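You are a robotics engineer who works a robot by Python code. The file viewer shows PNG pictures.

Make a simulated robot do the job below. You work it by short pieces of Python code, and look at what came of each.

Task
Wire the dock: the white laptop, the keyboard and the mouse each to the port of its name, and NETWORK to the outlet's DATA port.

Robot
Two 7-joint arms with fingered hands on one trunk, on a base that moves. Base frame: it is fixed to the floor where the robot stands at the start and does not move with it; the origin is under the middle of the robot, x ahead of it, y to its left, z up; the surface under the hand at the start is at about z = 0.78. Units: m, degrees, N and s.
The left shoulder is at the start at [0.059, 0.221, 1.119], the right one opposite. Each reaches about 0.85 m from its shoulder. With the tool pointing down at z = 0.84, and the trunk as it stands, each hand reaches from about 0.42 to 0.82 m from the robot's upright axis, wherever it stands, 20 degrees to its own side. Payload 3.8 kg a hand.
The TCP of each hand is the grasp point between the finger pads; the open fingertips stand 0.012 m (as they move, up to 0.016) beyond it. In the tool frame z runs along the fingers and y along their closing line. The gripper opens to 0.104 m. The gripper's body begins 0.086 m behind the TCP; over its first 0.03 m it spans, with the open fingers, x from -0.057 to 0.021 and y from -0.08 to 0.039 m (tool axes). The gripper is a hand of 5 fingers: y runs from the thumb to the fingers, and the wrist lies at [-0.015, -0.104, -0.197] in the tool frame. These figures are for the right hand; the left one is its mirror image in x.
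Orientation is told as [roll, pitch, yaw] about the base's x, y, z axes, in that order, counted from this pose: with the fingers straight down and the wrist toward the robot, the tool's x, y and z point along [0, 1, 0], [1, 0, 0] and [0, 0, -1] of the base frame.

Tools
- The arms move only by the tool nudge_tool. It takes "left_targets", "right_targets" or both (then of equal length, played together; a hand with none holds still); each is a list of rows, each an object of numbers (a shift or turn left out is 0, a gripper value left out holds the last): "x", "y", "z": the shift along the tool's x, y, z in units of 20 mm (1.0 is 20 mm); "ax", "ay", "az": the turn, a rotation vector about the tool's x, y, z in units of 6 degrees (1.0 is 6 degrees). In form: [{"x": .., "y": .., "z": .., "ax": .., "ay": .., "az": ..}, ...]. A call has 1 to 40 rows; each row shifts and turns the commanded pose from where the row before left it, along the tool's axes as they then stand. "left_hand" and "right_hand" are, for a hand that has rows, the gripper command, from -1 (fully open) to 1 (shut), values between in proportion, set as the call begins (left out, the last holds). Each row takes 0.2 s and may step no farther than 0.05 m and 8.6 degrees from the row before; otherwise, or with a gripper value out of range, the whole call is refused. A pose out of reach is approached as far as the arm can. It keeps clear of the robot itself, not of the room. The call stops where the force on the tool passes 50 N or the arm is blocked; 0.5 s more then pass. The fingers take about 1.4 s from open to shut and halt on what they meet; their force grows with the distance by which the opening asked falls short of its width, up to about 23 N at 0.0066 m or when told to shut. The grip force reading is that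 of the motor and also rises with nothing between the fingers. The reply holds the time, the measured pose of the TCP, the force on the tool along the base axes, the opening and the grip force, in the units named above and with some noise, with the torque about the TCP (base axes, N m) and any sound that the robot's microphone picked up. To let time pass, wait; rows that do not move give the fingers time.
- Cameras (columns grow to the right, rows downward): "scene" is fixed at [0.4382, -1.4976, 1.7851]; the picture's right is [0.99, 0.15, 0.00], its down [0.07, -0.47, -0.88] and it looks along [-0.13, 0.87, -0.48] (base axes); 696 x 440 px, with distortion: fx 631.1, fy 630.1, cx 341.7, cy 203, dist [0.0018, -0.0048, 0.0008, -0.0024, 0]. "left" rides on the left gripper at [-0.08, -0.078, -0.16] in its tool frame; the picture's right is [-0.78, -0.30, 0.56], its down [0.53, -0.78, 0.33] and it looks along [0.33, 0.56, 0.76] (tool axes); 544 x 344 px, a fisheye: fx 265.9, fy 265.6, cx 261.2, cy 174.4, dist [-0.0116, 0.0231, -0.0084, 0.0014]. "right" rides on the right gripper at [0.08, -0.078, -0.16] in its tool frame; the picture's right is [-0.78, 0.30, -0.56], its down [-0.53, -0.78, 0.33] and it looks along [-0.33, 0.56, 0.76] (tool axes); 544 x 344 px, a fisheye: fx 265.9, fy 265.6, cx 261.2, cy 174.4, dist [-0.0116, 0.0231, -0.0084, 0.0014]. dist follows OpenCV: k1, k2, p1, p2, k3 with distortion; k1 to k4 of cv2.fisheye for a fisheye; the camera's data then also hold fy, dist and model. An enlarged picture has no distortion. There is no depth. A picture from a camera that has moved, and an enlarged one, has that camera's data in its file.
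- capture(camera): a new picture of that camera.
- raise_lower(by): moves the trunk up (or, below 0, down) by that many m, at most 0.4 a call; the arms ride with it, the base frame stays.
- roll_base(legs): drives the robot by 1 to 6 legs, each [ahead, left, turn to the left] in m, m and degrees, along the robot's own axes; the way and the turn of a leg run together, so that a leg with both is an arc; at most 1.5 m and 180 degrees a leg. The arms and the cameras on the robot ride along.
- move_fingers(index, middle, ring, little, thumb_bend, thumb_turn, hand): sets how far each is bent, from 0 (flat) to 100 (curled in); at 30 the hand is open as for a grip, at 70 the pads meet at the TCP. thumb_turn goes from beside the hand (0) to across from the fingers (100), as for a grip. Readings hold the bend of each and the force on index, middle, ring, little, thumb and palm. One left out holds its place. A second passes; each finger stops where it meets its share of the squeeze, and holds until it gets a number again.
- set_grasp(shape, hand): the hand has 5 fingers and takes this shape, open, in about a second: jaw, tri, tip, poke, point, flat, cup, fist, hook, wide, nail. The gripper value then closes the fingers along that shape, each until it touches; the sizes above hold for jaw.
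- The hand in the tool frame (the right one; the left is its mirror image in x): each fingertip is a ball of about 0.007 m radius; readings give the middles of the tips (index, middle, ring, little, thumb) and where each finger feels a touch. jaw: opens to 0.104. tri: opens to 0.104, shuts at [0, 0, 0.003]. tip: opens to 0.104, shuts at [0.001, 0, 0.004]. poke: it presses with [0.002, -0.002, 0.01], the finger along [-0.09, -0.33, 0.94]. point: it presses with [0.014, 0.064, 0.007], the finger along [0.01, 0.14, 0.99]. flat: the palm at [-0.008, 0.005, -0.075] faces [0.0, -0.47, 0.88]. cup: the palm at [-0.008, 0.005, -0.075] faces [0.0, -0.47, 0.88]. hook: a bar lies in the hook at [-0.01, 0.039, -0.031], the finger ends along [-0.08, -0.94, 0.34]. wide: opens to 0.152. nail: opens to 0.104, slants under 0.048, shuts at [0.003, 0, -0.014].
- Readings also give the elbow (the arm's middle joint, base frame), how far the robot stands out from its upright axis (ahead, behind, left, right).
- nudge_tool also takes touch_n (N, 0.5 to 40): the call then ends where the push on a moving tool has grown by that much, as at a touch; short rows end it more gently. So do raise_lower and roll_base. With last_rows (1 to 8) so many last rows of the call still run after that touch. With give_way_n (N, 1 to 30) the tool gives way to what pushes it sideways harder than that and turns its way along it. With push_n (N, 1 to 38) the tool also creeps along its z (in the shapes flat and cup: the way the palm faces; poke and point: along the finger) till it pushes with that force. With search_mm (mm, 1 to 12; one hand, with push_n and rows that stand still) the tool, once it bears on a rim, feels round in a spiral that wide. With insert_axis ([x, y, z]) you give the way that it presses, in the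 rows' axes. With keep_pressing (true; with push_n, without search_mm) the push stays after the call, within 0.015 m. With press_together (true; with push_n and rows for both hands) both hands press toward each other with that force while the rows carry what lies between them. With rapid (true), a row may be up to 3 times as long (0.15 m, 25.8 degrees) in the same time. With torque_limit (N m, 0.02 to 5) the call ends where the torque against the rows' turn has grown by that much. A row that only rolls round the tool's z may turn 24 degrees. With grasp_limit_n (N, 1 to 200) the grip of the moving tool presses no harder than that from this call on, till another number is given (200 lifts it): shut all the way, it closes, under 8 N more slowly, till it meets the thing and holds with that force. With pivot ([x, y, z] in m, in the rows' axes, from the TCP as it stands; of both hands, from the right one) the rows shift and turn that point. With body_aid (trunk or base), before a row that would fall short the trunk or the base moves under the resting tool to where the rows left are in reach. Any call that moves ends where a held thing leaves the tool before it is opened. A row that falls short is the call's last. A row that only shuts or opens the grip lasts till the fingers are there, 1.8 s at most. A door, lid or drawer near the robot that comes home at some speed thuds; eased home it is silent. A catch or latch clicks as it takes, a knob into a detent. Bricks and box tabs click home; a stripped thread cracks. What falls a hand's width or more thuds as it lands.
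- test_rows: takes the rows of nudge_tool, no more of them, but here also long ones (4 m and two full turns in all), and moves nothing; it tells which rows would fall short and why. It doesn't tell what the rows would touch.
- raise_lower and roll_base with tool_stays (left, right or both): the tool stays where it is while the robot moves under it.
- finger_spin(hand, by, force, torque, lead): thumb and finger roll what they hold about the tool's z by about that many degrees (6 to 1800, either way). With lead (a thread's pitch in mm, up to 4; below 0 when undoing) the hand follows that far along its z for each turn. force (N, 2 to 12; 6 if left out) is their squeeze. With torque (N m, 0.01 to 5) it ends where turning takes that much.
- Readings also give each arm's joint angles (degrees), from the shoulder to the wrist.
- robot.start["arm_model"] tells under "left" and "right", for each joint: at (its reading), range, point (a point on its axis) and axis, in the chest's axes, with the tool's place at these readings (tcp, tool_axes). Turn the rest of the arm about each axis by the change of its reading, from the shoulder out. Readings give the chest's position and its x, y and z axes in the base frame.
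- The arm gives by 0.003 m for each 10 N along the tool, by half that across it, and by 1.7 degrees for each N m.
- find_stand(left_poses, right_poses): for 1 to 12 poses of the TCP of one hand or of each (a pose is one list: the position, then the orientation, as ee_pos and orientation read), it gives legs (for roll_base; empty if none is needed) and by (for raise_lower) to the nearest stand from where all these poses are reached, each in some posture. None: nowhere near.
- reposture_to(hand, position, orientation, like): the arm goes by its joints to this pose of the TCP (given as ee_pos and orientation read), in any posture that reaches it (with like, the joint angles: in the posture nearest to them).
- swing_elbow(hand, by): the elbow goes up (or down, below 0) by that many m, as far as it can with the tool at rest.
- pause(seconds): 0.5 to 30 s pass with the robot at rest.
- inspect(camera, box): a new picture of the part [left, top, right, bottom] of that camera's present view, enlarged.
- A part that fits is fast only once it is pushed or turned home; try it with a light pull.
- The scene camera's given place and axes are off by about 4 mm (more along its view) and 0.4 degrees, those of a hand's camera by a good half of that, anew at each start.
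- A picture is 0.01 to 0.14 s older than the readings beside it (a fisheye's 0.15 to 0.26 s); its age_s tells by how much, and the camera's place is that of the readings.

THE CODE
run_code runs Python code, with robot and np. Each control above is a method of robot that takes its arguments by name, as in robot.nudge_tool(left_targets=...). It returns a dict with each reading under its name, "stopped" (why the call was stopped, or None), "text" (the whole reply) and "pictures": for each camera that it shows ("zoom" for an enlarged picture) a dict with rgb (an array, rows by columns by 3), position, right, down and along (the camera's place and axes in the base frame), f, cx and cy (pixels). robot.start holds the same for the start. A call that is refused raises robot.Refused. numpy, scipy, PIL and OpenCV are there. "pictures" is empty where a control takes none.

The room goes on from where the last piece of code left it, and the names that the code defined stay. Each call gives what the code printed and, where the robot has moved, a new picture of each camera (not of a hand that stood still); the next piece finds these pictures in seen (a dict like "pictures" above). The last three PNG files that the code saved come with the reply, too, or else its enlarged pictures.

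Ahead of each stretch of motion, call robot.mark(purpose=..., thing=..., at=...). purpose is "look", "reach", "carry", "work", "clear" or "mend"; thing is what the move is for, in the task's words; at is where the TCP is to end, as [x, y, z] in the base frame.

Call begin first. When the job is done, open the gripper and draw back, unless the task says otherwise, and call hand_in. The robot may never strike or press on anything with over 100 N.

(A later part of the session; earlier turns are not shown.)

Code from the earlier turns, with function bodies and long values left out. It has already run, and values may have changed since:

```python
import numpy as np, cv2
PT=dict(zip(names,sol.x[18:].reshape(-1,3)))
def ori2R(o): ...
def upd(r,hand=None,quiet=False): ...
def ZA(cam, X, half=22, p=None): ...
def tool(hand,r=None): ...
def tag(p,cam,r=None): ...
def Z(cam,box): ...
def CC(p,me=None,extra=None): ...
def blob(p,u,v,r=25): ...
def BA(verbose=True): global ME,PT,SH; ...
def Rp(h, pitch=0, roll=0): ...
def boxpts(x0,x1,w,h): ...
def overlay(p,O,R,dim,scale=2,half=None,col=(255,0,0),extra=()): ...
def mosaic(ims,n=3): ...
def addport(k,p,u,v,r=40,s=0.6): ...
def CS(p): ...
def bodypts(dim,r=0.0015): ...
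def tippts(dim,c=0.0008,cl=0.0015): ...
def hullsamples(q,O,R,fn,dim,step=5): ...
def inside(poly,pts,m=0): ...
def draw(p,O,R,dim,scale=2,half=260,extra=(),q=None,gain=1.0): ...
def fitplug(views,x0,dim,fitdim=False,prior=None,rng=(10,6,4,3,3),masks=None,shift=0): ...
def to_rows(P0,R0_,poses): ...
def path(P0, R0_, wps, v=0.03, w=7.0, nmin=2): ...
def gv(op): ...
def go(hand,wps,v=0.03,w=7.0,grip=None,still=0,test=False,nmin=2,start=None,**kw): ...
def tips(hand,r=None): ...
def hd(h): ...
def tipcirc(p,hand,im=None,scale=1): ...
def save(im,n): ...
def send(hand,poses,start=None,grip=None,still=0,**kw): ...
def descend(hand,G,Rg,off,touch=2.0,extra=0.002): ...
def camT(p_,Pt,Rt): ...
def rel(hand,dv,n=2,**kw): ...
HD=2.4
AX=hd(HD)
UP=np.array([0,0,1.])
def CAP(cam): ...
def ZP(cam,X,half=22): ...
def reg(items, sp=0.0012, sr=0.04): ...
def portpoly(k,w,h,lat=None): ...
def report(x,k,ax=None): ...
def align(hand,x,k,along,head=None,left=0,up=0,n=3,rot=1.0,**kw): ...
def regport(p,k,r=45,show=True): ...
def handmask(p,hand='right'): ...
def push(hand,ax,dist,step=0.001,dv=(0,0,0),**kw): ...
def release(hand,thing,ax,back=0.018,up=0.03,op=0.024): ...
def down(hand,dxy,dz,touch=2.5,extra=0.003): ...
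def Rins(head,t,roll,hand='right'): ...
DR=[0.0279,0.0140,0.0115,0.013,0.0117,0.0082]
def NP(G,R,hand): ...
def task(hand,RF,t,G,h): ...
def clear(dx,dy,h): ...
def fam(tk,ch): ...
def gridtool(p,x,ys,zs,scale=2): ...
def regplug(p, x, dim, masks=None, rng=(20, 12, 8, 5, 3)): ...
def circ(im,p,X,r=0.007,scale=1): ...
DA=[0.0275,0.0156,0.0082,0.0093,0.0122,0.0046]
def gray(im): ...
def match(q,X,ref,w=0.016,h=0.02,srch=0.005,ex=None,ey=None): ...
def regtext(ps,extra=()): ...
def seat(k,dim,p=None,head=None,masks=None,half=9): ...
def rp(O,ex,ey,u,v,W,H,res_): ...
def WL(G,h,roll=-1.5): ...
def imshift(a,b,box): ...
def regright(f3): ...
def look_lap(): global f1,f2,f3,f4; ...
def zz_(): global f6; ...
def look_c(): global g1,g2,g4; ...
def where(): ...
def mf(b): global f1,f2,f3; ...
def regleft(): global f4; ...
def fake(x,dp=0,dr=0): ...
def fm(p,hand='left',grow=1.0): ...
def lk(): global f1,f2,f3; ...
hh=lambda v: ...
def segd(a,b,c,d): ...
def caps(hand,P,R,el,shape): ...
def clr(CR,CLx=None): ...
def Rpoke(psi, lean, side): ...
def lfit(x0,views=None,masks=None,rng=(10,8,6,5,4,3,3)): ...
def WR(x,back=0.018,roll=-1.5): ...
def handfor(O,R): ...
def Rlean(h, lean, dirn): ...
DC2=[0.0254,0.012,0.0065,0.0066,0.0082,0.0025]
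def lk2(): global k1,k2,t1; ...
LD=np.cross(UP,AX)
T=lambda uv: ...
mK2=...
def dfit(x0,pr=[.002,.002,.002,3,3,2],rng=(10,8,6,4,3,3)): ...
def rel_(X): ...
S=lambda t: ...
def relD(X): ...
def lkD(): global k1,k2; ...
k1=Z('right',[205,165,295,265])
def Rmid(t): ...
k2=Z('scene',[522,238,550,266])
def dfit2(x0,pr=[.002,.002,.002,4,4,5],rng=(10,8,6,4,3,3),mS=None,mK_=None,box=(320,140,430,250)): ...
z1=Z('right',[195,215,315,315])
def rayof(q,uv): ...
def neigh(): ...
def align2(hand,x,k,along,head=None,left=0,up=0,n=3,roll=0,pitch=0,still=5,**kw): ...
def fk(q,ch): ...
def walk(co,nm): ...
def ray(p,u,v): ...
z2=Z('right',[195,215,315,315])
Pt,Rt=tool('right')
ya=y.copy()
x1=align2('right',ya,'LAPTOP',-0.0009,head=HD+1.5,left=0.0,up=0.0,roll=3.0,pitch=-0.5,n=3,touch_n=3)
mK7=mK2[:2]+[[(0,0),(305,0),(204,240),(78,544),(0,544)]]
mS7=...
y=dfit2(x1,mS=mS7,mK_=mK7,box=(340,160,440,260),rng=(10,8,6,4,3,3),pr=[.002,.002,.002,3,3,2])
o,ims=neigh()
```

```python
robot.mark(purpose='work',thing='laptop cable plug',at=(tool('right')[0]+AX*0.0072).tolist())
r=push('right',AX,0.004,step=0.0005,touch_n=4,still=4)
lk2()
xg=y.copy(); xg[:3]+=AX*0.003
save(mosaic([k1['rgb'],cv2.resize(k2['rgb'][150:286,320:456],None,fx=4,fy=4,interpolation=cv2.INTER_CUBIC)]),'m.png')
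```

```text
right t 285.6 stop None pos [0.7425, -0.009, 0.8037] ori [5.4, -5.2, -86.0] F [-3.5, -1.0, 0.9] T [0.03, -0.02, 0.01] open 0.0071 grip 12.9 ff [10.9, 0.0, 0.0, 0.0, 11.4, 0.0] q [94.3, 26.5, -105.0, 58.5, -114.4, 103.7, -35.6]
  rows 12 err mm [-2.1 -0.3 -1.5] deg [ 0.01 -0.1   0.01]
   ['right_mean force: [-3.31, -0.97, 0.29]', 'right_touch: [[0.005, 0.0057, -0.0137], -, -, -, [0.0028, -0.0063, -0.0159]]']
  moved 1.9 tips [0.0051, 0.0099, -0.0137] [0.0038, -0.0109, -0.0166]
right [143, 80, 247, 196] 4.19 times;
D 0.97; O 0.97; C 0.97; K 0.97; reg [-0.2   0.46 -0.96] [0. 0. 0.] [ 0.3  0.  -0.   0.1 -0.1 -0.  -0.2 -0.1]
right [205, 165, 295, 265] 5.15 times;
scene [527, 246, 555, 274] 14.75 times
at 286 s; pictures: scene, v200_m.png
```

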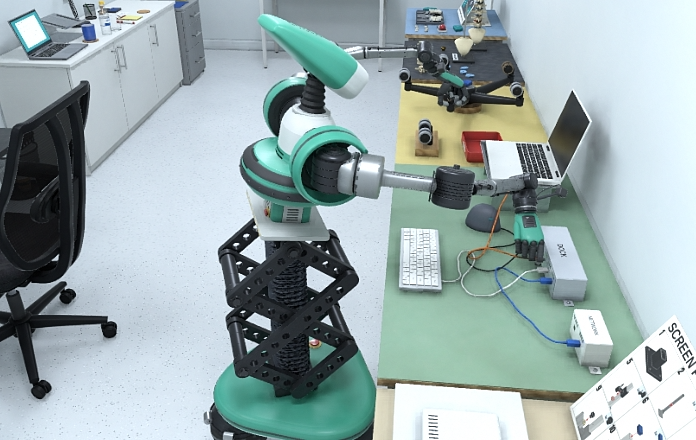

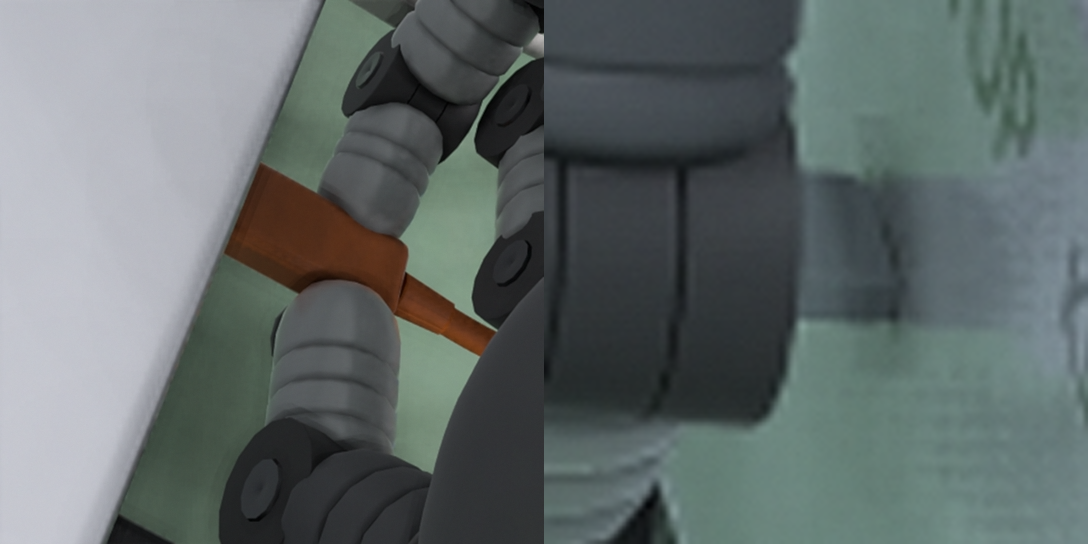

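```python
r=push('right',AX,0.005,step=0.0006,touch_n=6,still=4,grip=1.0,grasp_limit_n=20)
lk2()
save(mosaic([k1['rgb'],cv2.resize(k2['rgb'][150:286,320:456],None,fx=4,fy=4,interpolation=cv2.INTER_CUBIC)]),'m.png')
xg=y.copy(); xg[:3]+=AX*0.004
mK8=mK2[:2]+[[(0,0),(350,0),(245,240),(125,544),(0,544)]]
yb=fitplug([k1],xg[:6],DC2,False,masks=[mK8],rng=(16,10,6,4,3),prior=[.003,.001,.0002,3,1,1]); report(yb,'LAPTOP')
save(draw(k1,yb[:3],Rp(*yb[3:6]),DC2,2,300,gain=1.4),'n.png')
```

```text
right t 288.2 stop stopped in row 10 (right hand): the force on the tool changed by as much as was asked; the commanded pose now lies on the row's line, as far along as the tool got pos [0.7461, -0.009, 0.8054] ori [5.5, -5.4, -85.8] F [-4.0, -0.4, 0.3] T [0.02, -0.08, 0.02] open 0.006 grip 19.7 ff [17.8, 0.0, 0.1, 0.0, 18.2, 0.0] q [94.3, 26.1, -105.1, 57.5, -114.5, 103.5, -36.2]
  rows 13 err mm [-1.4 -0.2  1.7] deg [-0.19 -0.11  0.21]
   ["stopped in row 10 (right hand): the force on the tool changed by as much as was asked; the commanded pose now lies on the row's line, as far along as the tool got", 'right_touch: [[0.0026, 0.0065, -0.0142], -, -, -, [0.0034, -0.006, -0.0164]]']
  moved 3.6 tips [0.0033, 0.0091, -0.0133] [0.0033, -0.0108, -0.0162]
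right [146, 82, 250, 198] 4.22 times;
D 0.96; O 0.97; C 0.97; K 0.97; reg [ 0.43 -0.22 -1.  ] [ 0. -0.  0.] [ 0.3 -0.1 -0.1  0.1 -0.1  0.1 -0.2  0. ]
right [205, 165, 295, 265] 5.15 times;
scene [527, 246, 555, 274] 14.75 times
fit [ 0.765  -0.0062  0.8169] [ 4.8 -0.5  3.8] [25.4 12.   6.5  6.6  8.2  2.5] med px 0.17 n 38 shift [[-0.0, 0.0]]
tip rel port: along 2.0 left 0.2 up -0.0 | heading 2.4 pitch -0.5 roll 3.8
at 288 s; pictures: scene, v201_m.png, v202_n.png
```

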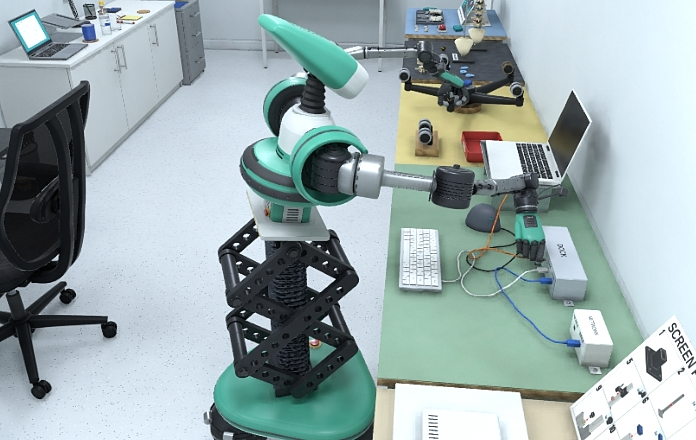

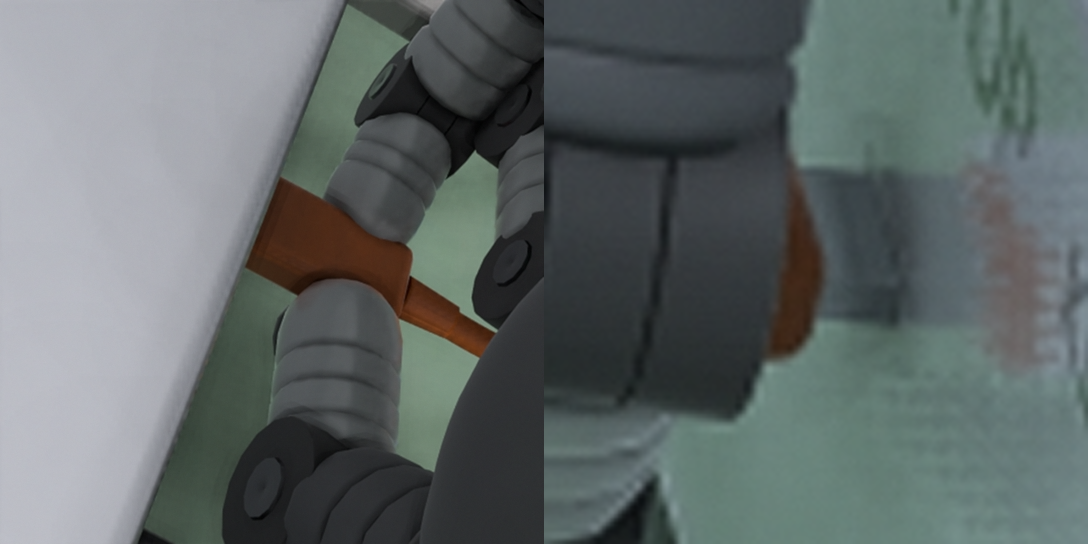

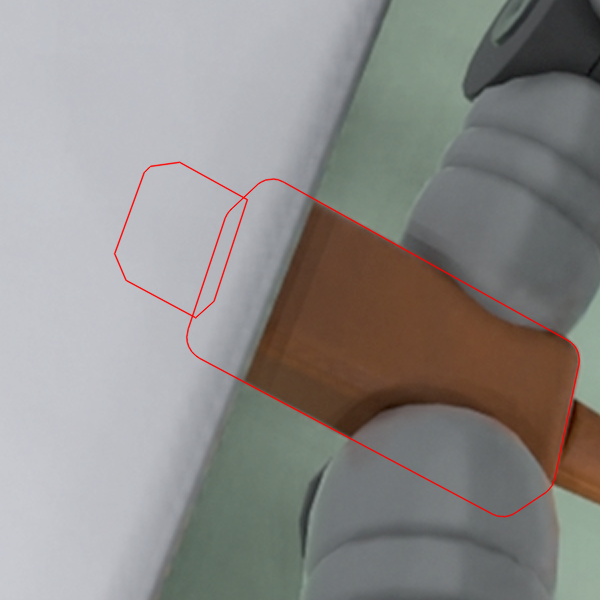

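```python
r=push('right',AX,0.009,step=0.0008,dv=-UP*0.0007,touch_n=12,still=4)
lk2()
save(mosaic([k1['rgb'],cv2.resize(k2['rgb'][150:286,320:456],None,fx=4,fy=4,interpolation=cv2.INTER_CUBIC)]),'m.png')
print([l for l in r['text'].split('\n') if 'heard' in l or 'sound' in l])
```

```text
right t 291.6 stop None pos [0.751, -0.0089, 0.8038] ori [5.5, -5.4, -85.9] F [-11.8, -1.0, 0.7] T [0.01, -0.18, 0.01] open 0.006 grip 20.6 ff [17.9, 0.0, 0.0, 0.1, 18.7, 0.0] q [94.0, 24.7, -105.2, 54.5, -114.6, 102.7, -37.6]
  rows 16 err mm [-4.1 -0.3 -0.9] deg [ 0.   0.  -0.1]
   ['heard: snap', 'right_mean force: [-12.99, -1.26, 0.56]', 'right_touch: [[0.0031, 0.0056, -0.0139], -, -, -, [0.0022, -0.0056, -0.0159]]']
  moved 4.9 tips [0.0033, 0.0091, -0.0133] [0.0033, -0.0108, -0.0162]
right [154, 86, 258, 202] 4.28 times;
D 0.97; O 0.97; C 0.97; K 0.97; reg [ 0.67  0.99 -0.07] [ 0. -0.  0.] [ 0.1  0.1 -0.   0.1 -0.1 -0.  -0.1 -0.2]
right [205, 165, 295, 265] 5.15 times;
scene [527, 246, 555, 274] 14.75 times
['heard: snap']
at 292 s; pictures: scene, right, v203_m.png
```

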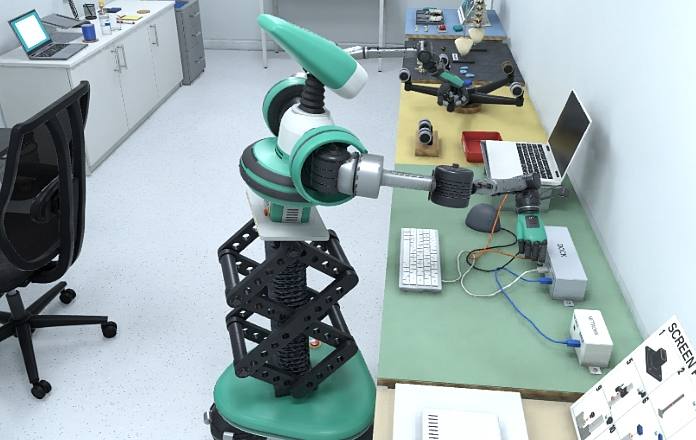

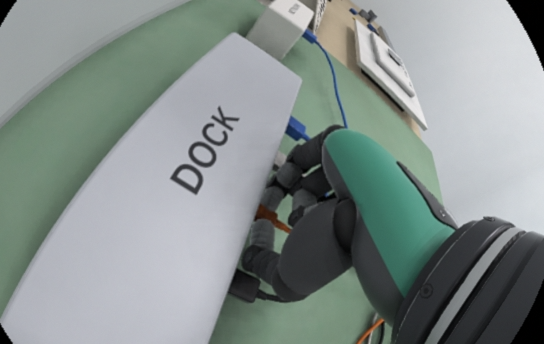

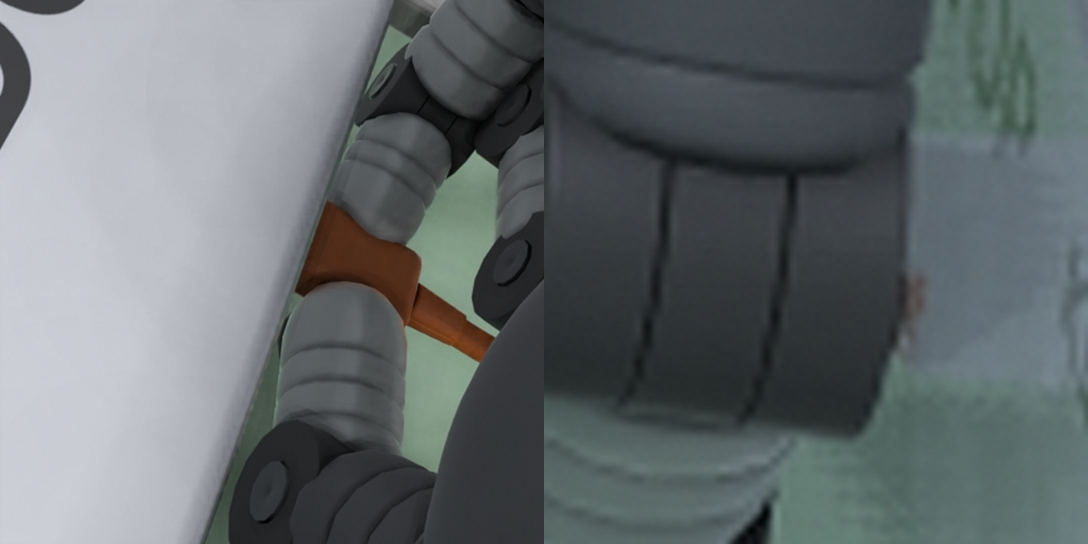

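```python
robot.mark(purpose='work',thing='laptop cable plug',at=(tool('right')[0]-AX*0.002).tolist())
r=push('right',-AX,0.0046,step=0.0008,still=4)
```

```text
right t 293.7 stop None pos [0.7505, -0.0092, 0.8031] ori [5.5, -5.3, -85.9] F [-5.3, -1.3, 0.3] T [0.02, -0.04, 0.0] open 0.0067 grip 20.4 ff [18.9, 0.1, 0.0, 0.1, 20.1, 0.0] q [94.1, 25.2, -105.1, 55.5, -114.5, 103.0, -37.1]
  rows 10 err mm [ 4.1 -0.1 -0.7] deg [ 0.1   0.01 -0.  ]
   ['right_mean force: [-5.02, -0.95, 0.42]', 'right_touch: [[0.0045, 0.0061, -0.0145], -, -, -, [0.0028, -0.0066, -0.0159]]']
  moved 0.5 tips [0.0032, 0.0097, -0.0139] [0.0047, -0.011, -0.0164]
at 294 s; pictures: scene
```

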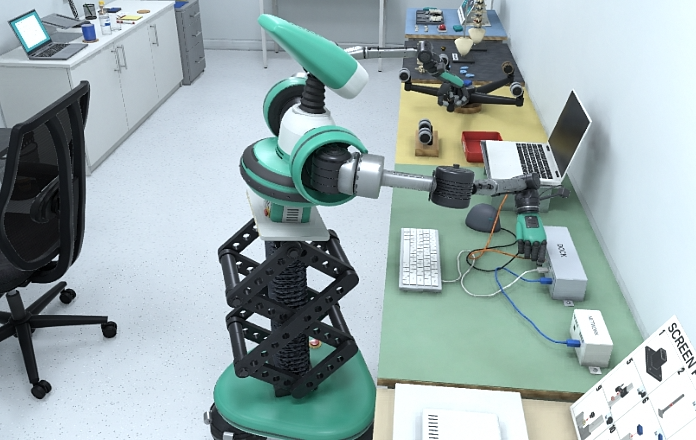

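```python
r=push('right',-AX,0.0041,step=0.0008,still=4)
lk2()
yb=fitplug([k1],np.r_[PT['LAPTOP'],HD+2,0,3],DC2,False,masks=[mK2[:2]+[[(0,0),(385,0),(290,240),(175,544),(0,544)]]],rng=(10,6,4,3),prior=[.003,.001,.0002,3,1,1]); report(yb,'LAPTOP')
save(mosaic([draw(k1,yb[:3],Rp(*yb[3:6]),DC2,2,272,gain=1.4),cv2.resize(k2['rgb'][150:286,320:456],None,fx=4,fy=4,interpolation=cv2.INTER_CUBIC)]),'m.png')
```

```text
right t 295.8 stop None pos [0.7487, -0.009, 0.8036] ori [5.4, -5.3, -85.9] F [4.5, 0.6, 1.2] T [0.01, 0.08, 0.02] open 0.0066 grip 19.7 ff [18.4, 0.0, 0.0, 0.0, 19.3, 0.1] q [94.2, 25.8, -105.0, 56.7, -114.5, 103.3, -36.6]
  rows 10 err mm [2.3 0.4 0.5] deg [-0.01  0.1  -0.01]
   ['right_mean force: [4.26, -0.62, 0.19]', 'right_touch: [[0.0034, 0.0053, -0.0143], -, -, -, [0.0041, -0.0075, -0.0157]]']
  moved 1.8 tips [0.0039, 0.0096, -0.0146] [0.0037, -0.0121, -0.0146]
right [150, 86, 254, 202] 4.26 times;
D 0.96; O 0.96; C 0.96; K 0.97; reg [-0.04  0.61 -1.47] [0.01 0.   0.  ] [ 0.3 -0.1 -0.1  0.1 -0.2  0.  -0.1  0. ]
right [205, 165, 295, 265] 5.15 times;
scene [527, 246, 555, 274] 14.75 times
fit [ 0.7689 -0.0057  0.8169] [3.3 0.  2.9] [25.4 12.   6.5  6.6  8.2  2.5] med px 0.21 n 22 shift [[-0.0, 0.0]]
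tip rel port: along 5.9 left 0.4 up 0.0 | heading 0.9 pitch 0.0 roll 2.9
at 296 s; pictures: scene, v204_m.png
```

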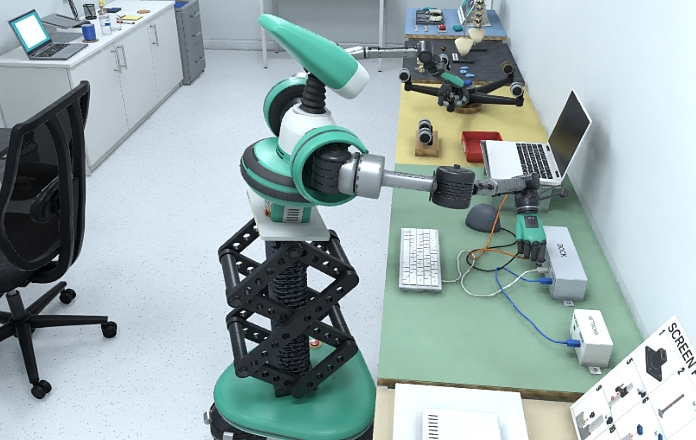

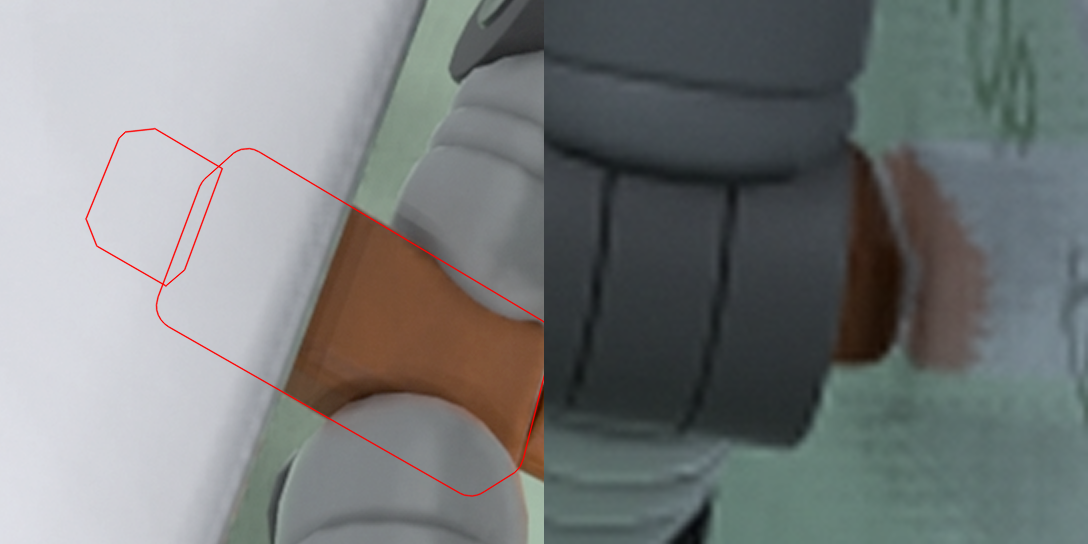

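```python
Pt,Rt=tool('right')
T1=Pt+UP*0.045-AX*0.008
Pf=np.array([0.58,-0.10,0.96]); Rf=ori2R([0,0,-45])
pz=go('right',[(T1,Rt),(Pf,Rf)],v=0.03,test=True)
robot.mark(purpose='clear',thing='laptop cable plug',at=T1.tolist())
r=push('right',AX,0.0027,step=0.0014)
Pt,Rt=tool('right'); Pa=Pt-LD*0.0008-AX*0.0005
_,poses=path(Pa,Rt,[(Pa+UP*0.012-AX*0.001,Rt),(Pa+UP*0.045-AX*0.009,Rt)],v=0.012)
r=send('right',[(Pt-LD*0.0004,Rt),(Pa,Rt)]+poses,grip=gv(0.014))
a=ZP('scene',PT['LAPTOP']-0.012*AX,16); save(a['rgb'],'m.png')
```

```text
11 every row is in reach
right fingertips at the last pose, as now bent (base frame): [[0.587, -0.104, 0.974], [0.569, -0.104, 1.018], [0.557, -0.115, 1.025], [0.548, -0.123, 1.031], [0.572, -0.089, 0.975]]
right t 296.6 stop None pos [0.7485, -0.0089, 0.8027] ori [5.4, -5.3, -85.9] F [0.1, -0.8, 1.1] T [0.03, -0.03, -0.01] open 0.007 grip 19.9 ff [18.7, 0.0, 0.0, 0.0, 19.2, 0.1] q [94.1, 25.5, -105.1, 56.1, -114.5, 103.1, -36.9]
  rows 2 err mm [-2.9 -0.  -0.9] deg [0. 0. 0.]
   ['right_touch: [[0.0048, 0.0057, -0.0143], -, -, -, [0.0033, -0.0074, -0.0161]]']
  moved -0.2 tips [0.0039, 0.0096, -0.0146] [0.0024, -0.0124, -0.0159]
right t 299.3 stop None pos [0.7402, -0.0103, 0.8479] ori [5.4, -5.4, -85.9] F [0.4, 0.3, 0.5] T [0.04, -0.01, -0.02] open 0.0131 grip 0.0 ff [0.0, 0.0, 0.0, 0.0, 0.1, 0.0] q [98.7, 29.2, -103.9, 63.7, -113.3, 108.2, -35.9]
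  rows 8 err mm [ 1.2 -0.2  0.2] deg [-0.1  -0.01  0.  ]
scene [524, 243, 556, 275] 13.76 times
at 299 s; pictures: scene, right, v205_m.png
```

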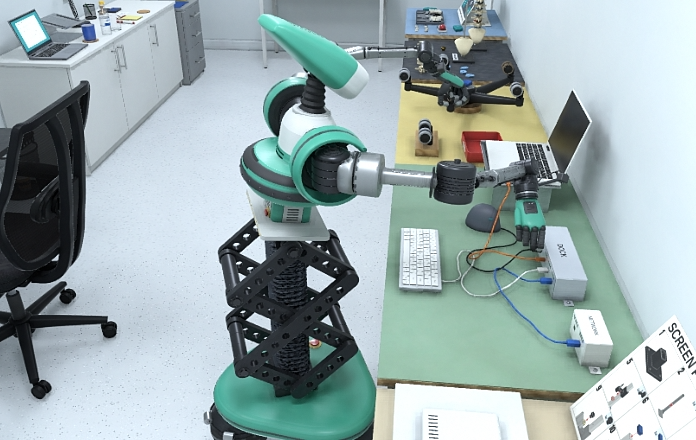

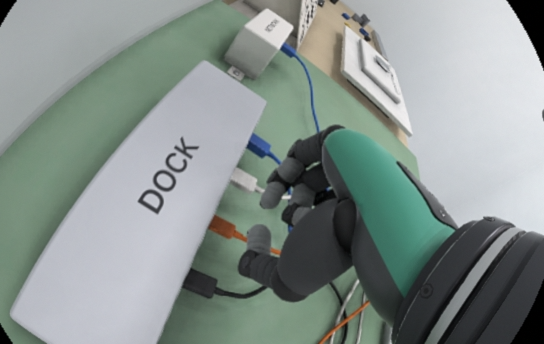

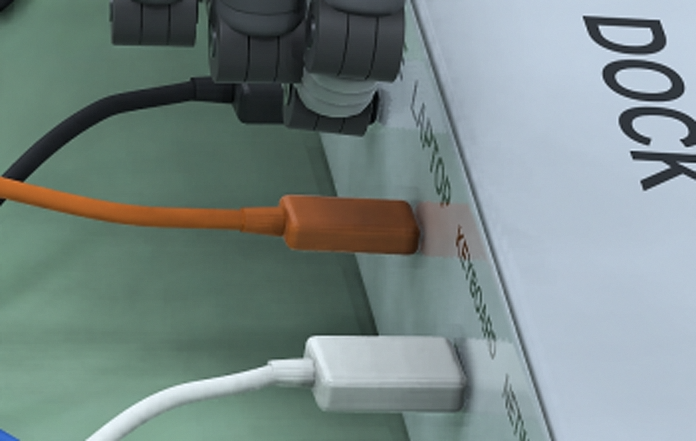

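```python
Pt,Rt=tool('right')
robot.mark(purpose='clear',thing='laptop cable plug',at=Pf.tolist())
r=go('right',[(Pt+np.array([-0.04,-0.025,0.04]),ori2R([3,-2,-74])),(Pf,Rf)],v=0.03,grip=gv(0.07),still=2)
ims=[seat('MOUSE',DA),seat('LAPTOP',DC2),seat('KEYB',DA),seat('NET',DR),seat('DATA',DR)]
save(np.vstack([mosaic(ims[:3]),mosaic(ims[3:]+[np.zeros_like(ims[0])])]),'m.png')
a=Z('scene',[385,165,640,385]); save(a['rgb'],'a.png')
b=ZP('scene',PT['lport'],18); save(b['rgb'],'b.png')
```

```text
right t 301.9 stop None pos [0.5788, -0.0985, 0.9605] ori [-0.1, 0.0, -44.9] F [-0.1, 0.1, 0.4] T [0.02, 0.02, 0.01] open 0.0706 grip 0.1 ff [0.0, 0.1, 0.0, 0.1, 0.0, 0.0] q [124.2, 74.0, -108.4, 131.7, -113.0, 110.1, -59.9]
  rows 12 err mm [-1.2  1.5  0.5] deg [-0.07  0.07  0.1 ]
   ["right joints allow a turn about the tool's z of: [250.0, -90.0]"]
scene [528, 240, 546, 258] 14.75 times
fit [0.7674 0.0441 0.8167] [ 4.8  1.8 -2.4] [27.5 15.6  8.2  1.6  4.   2. ] med px 0.24 n 92 shift [[0.0, 0.0]]
MOUSE gap mm 0.12
scene [531, 250, 549, 268] 14.75 times
fit [ 0.7697 -0.006   0.8169] [ 2.8  0.3 -1.4] [25.4 12.   6.5  1.6  4.   2. ] med px 0.24 n 84 shift [[0.0, -0.0]]
LAPTOP gap mm -0.06
scene [534, 260, 552, 278] 14.75 times
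fit [ 0.7716 -0.056   0.8166] [ 3.4  1.8 -1.4] [27.5 15.6  8.2  1.6  4.   2. ] med px 0.63 n 95 shift [[0.0, 0.0]]
KEYB gap mm 0.11
scene [537, 271, 555, 289] 14.75 times
fit [ 0.7739 -0.106   0.817 ] [ 3.9 -0.3  0.3] [27.9 14.  11.5  1.6  4.   2. ] med px 0.26 n 103 shift [[0.0, -0.0]]
NET gap mm -0.14
scene [565, 334, 583, 352] 14.75 times
fit [ 0.8034 -0.3431  0.8174] [ 2.3 -1.5 -0.6] [27.9 14.  11.5  1.6  4.   2. ] med px 0.23 n 118 shift [[0.0, -0.0]]
DATA gap mm 0.4
scene [385, 165, 640, 385] 2.00 times;
scene [489, 163, 525, 199] 12.21 times
at 302 s; pictures: scene, right, v206_m.png, v207_a.png, v208_b.png
```

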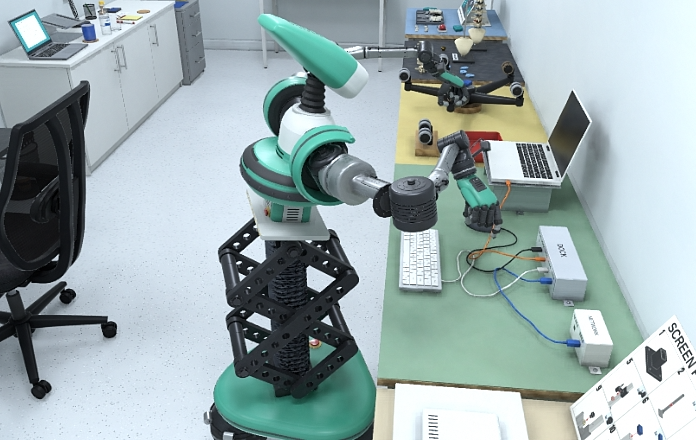

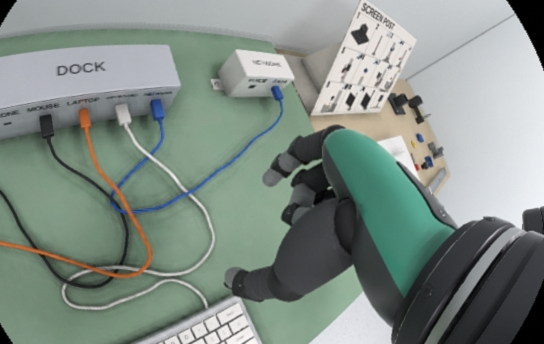

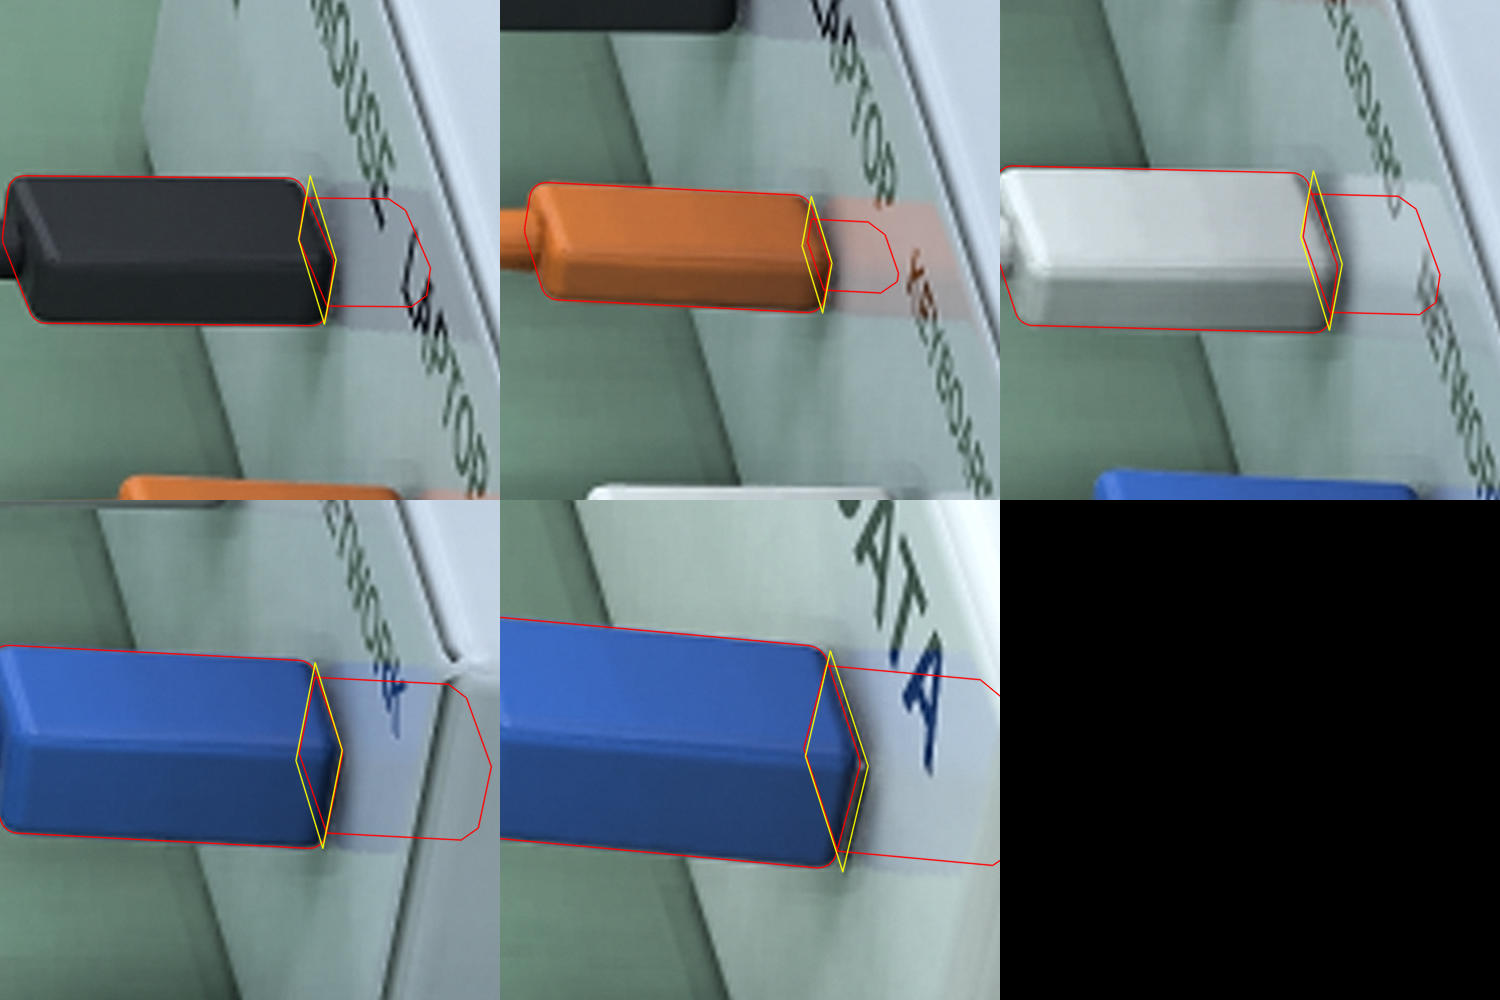

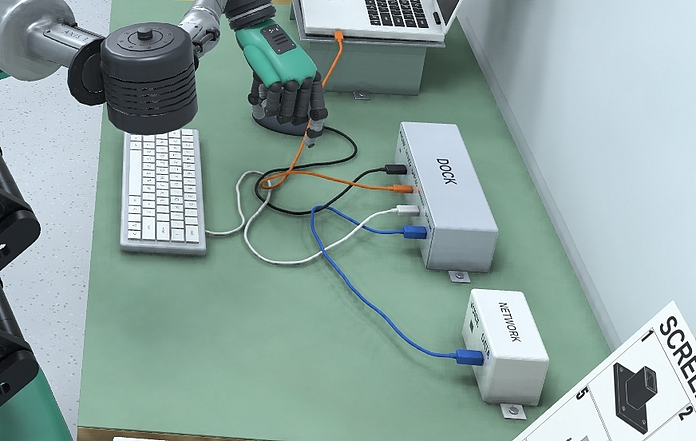

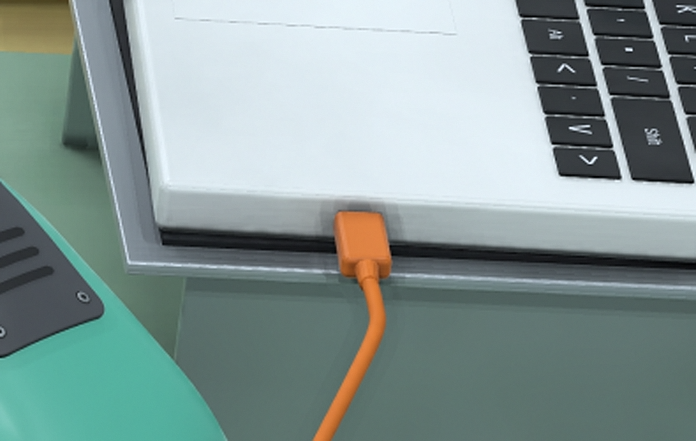

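```python
a=Z('right',[0,80,185,150]); b=Z('right',[215,40,305,115])
c_=Z('left',[490,25,544,85])
save(mosaic([a['rgb'],b['rgb']]),'a.png')
s0=robot.start['pictures']['scene']['rgb']; s1=CAP('scene')['rgb']
save(mosaic([cv2.resize(s[80:390,380:650],None,fx=2.4,fy=2.4,interpolation=cv2.INTER_CUBIC) for s in (s0,s1)]),'m.png')
save(c_['rgb'],'b.png')
```

```text
right [0, 80, 185, 150] 1.57 times;
right [215, 40, 305, 115] 5.44 times;
left [490, 25, 544, 85] 1.23 times;
at 302 s; pictures: v209_a.png, v210_m.png, v211_b.png
```

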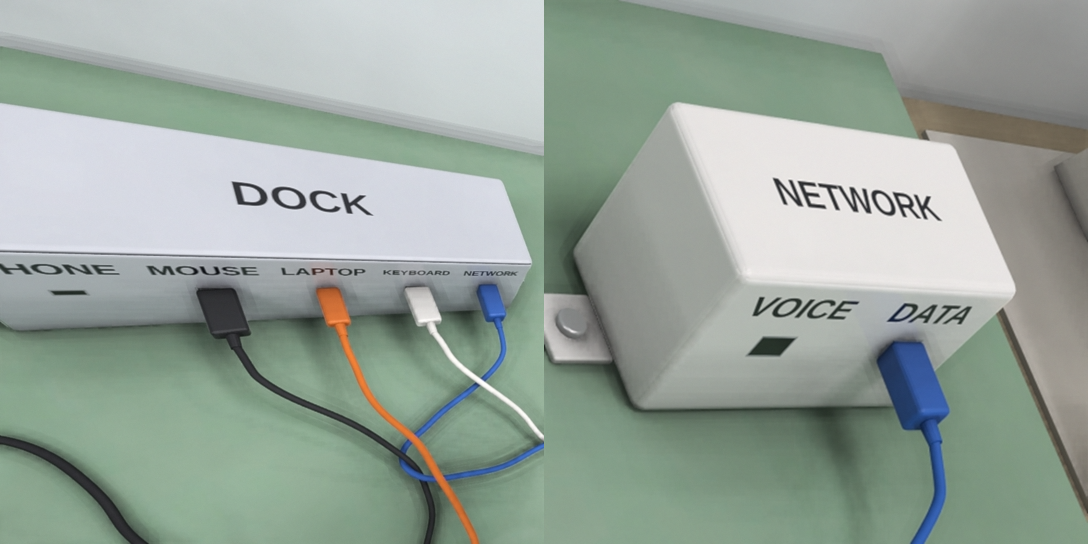

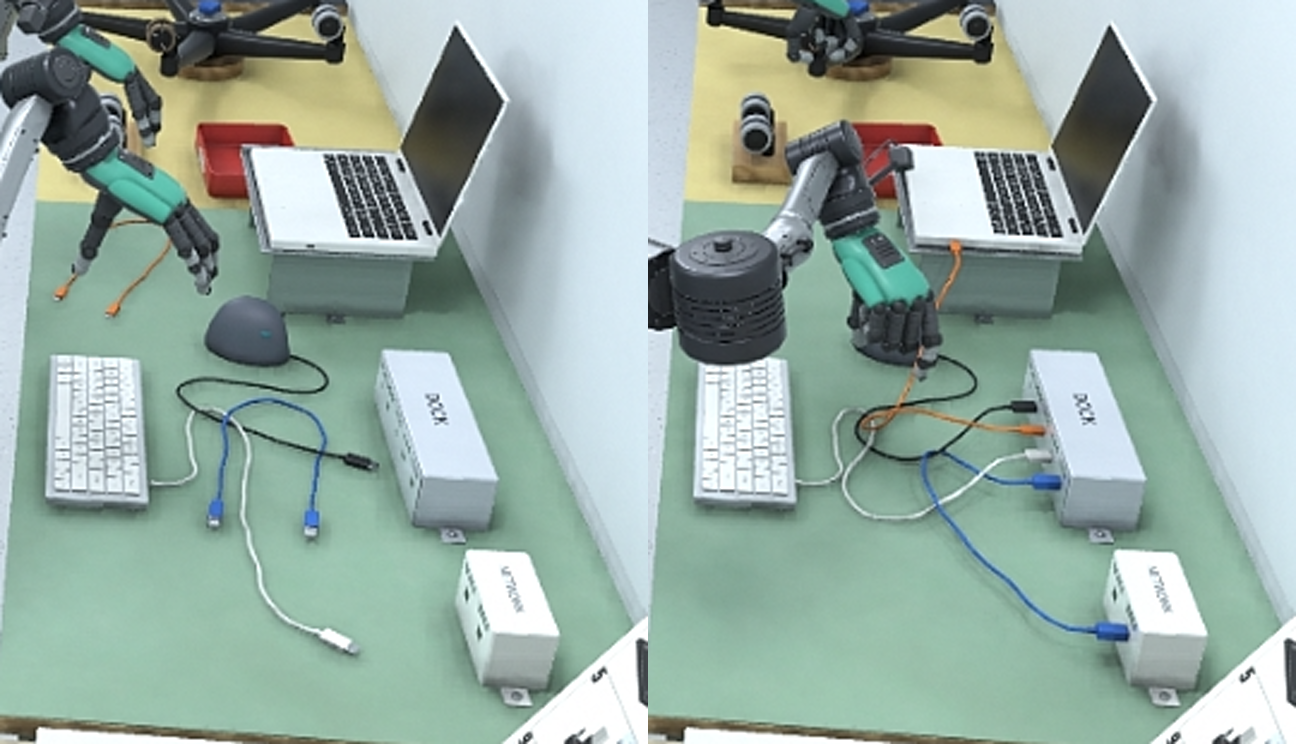

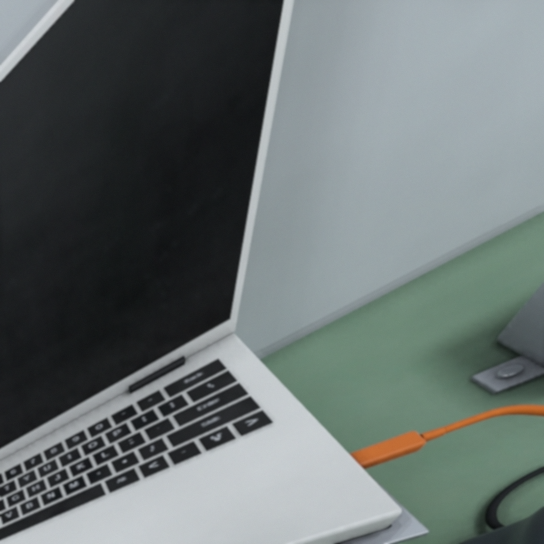

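```python
ps=ZP('scene',PT['lport']-0.012*hd(90.6),9)
pl=Z('left',[512,42,542,66])
dim=DC2[:3]+[0.0016,0.004,0.002]
x=fitplug([ps],np.r_[PT['lport'],90.6,0,0],dim,False,rng=(8,6,4,3),prior=[.001,.003,.0002,2,1,1])
print(((x[:3]-PT['lport'])*1000).round(2))
save(mosaic([draw(ps,x[:3],Rp(*x[3:6]),dim,3,272),cv2.resize(ps['rgb'][130:311,257:438],None,fx=3,fy=3,interpolation=cv2.INTER_CUBIC),pl['rgb']]),'m.png')
```

```text
scene [499, 173, 517, 191] 14.75 times
left [512, 42, 542, 66] 1.37 times;
fit [0.6844 0.3    0.8963] [90.5  0.2 -0.1] [25.4 12.   6.5  1.6  4.   2. ] med px 0.21 n 57 shift [[-0.0, 0.0]]
[-0.36 -0.33 -0.01]
at 302 s; pictures: v212_m.png
```

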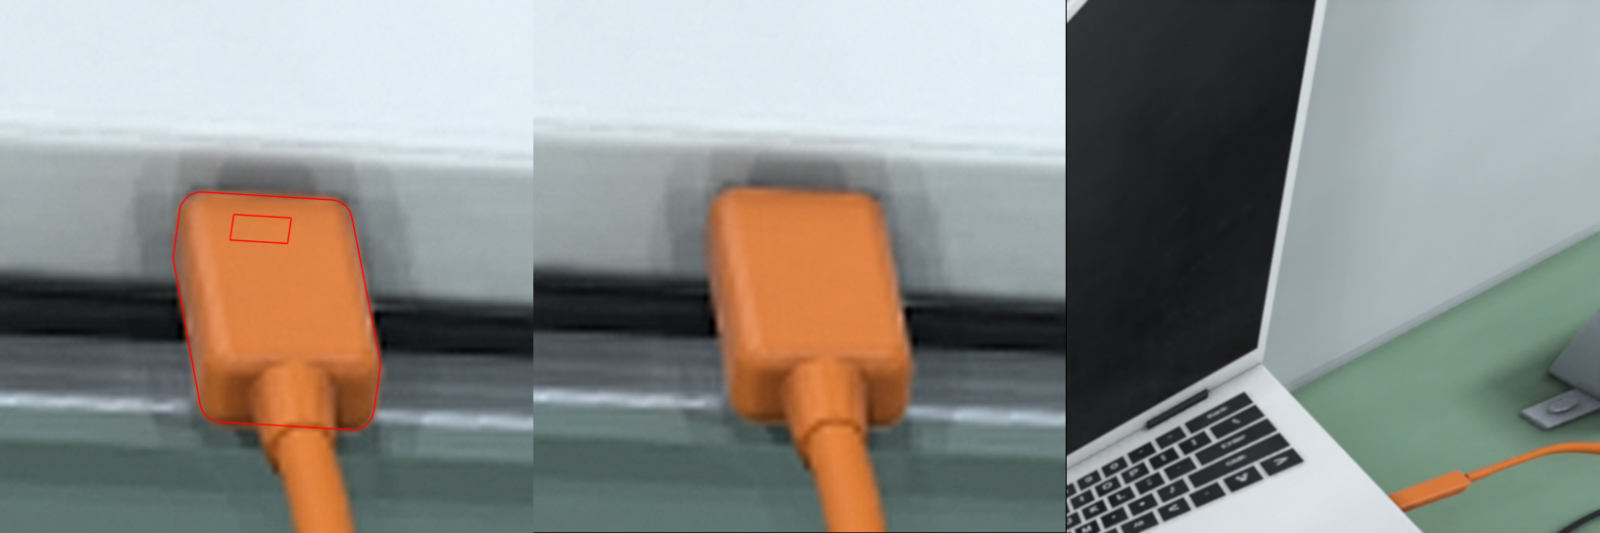

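Request:
hand_in()

```text
Handed in.
```

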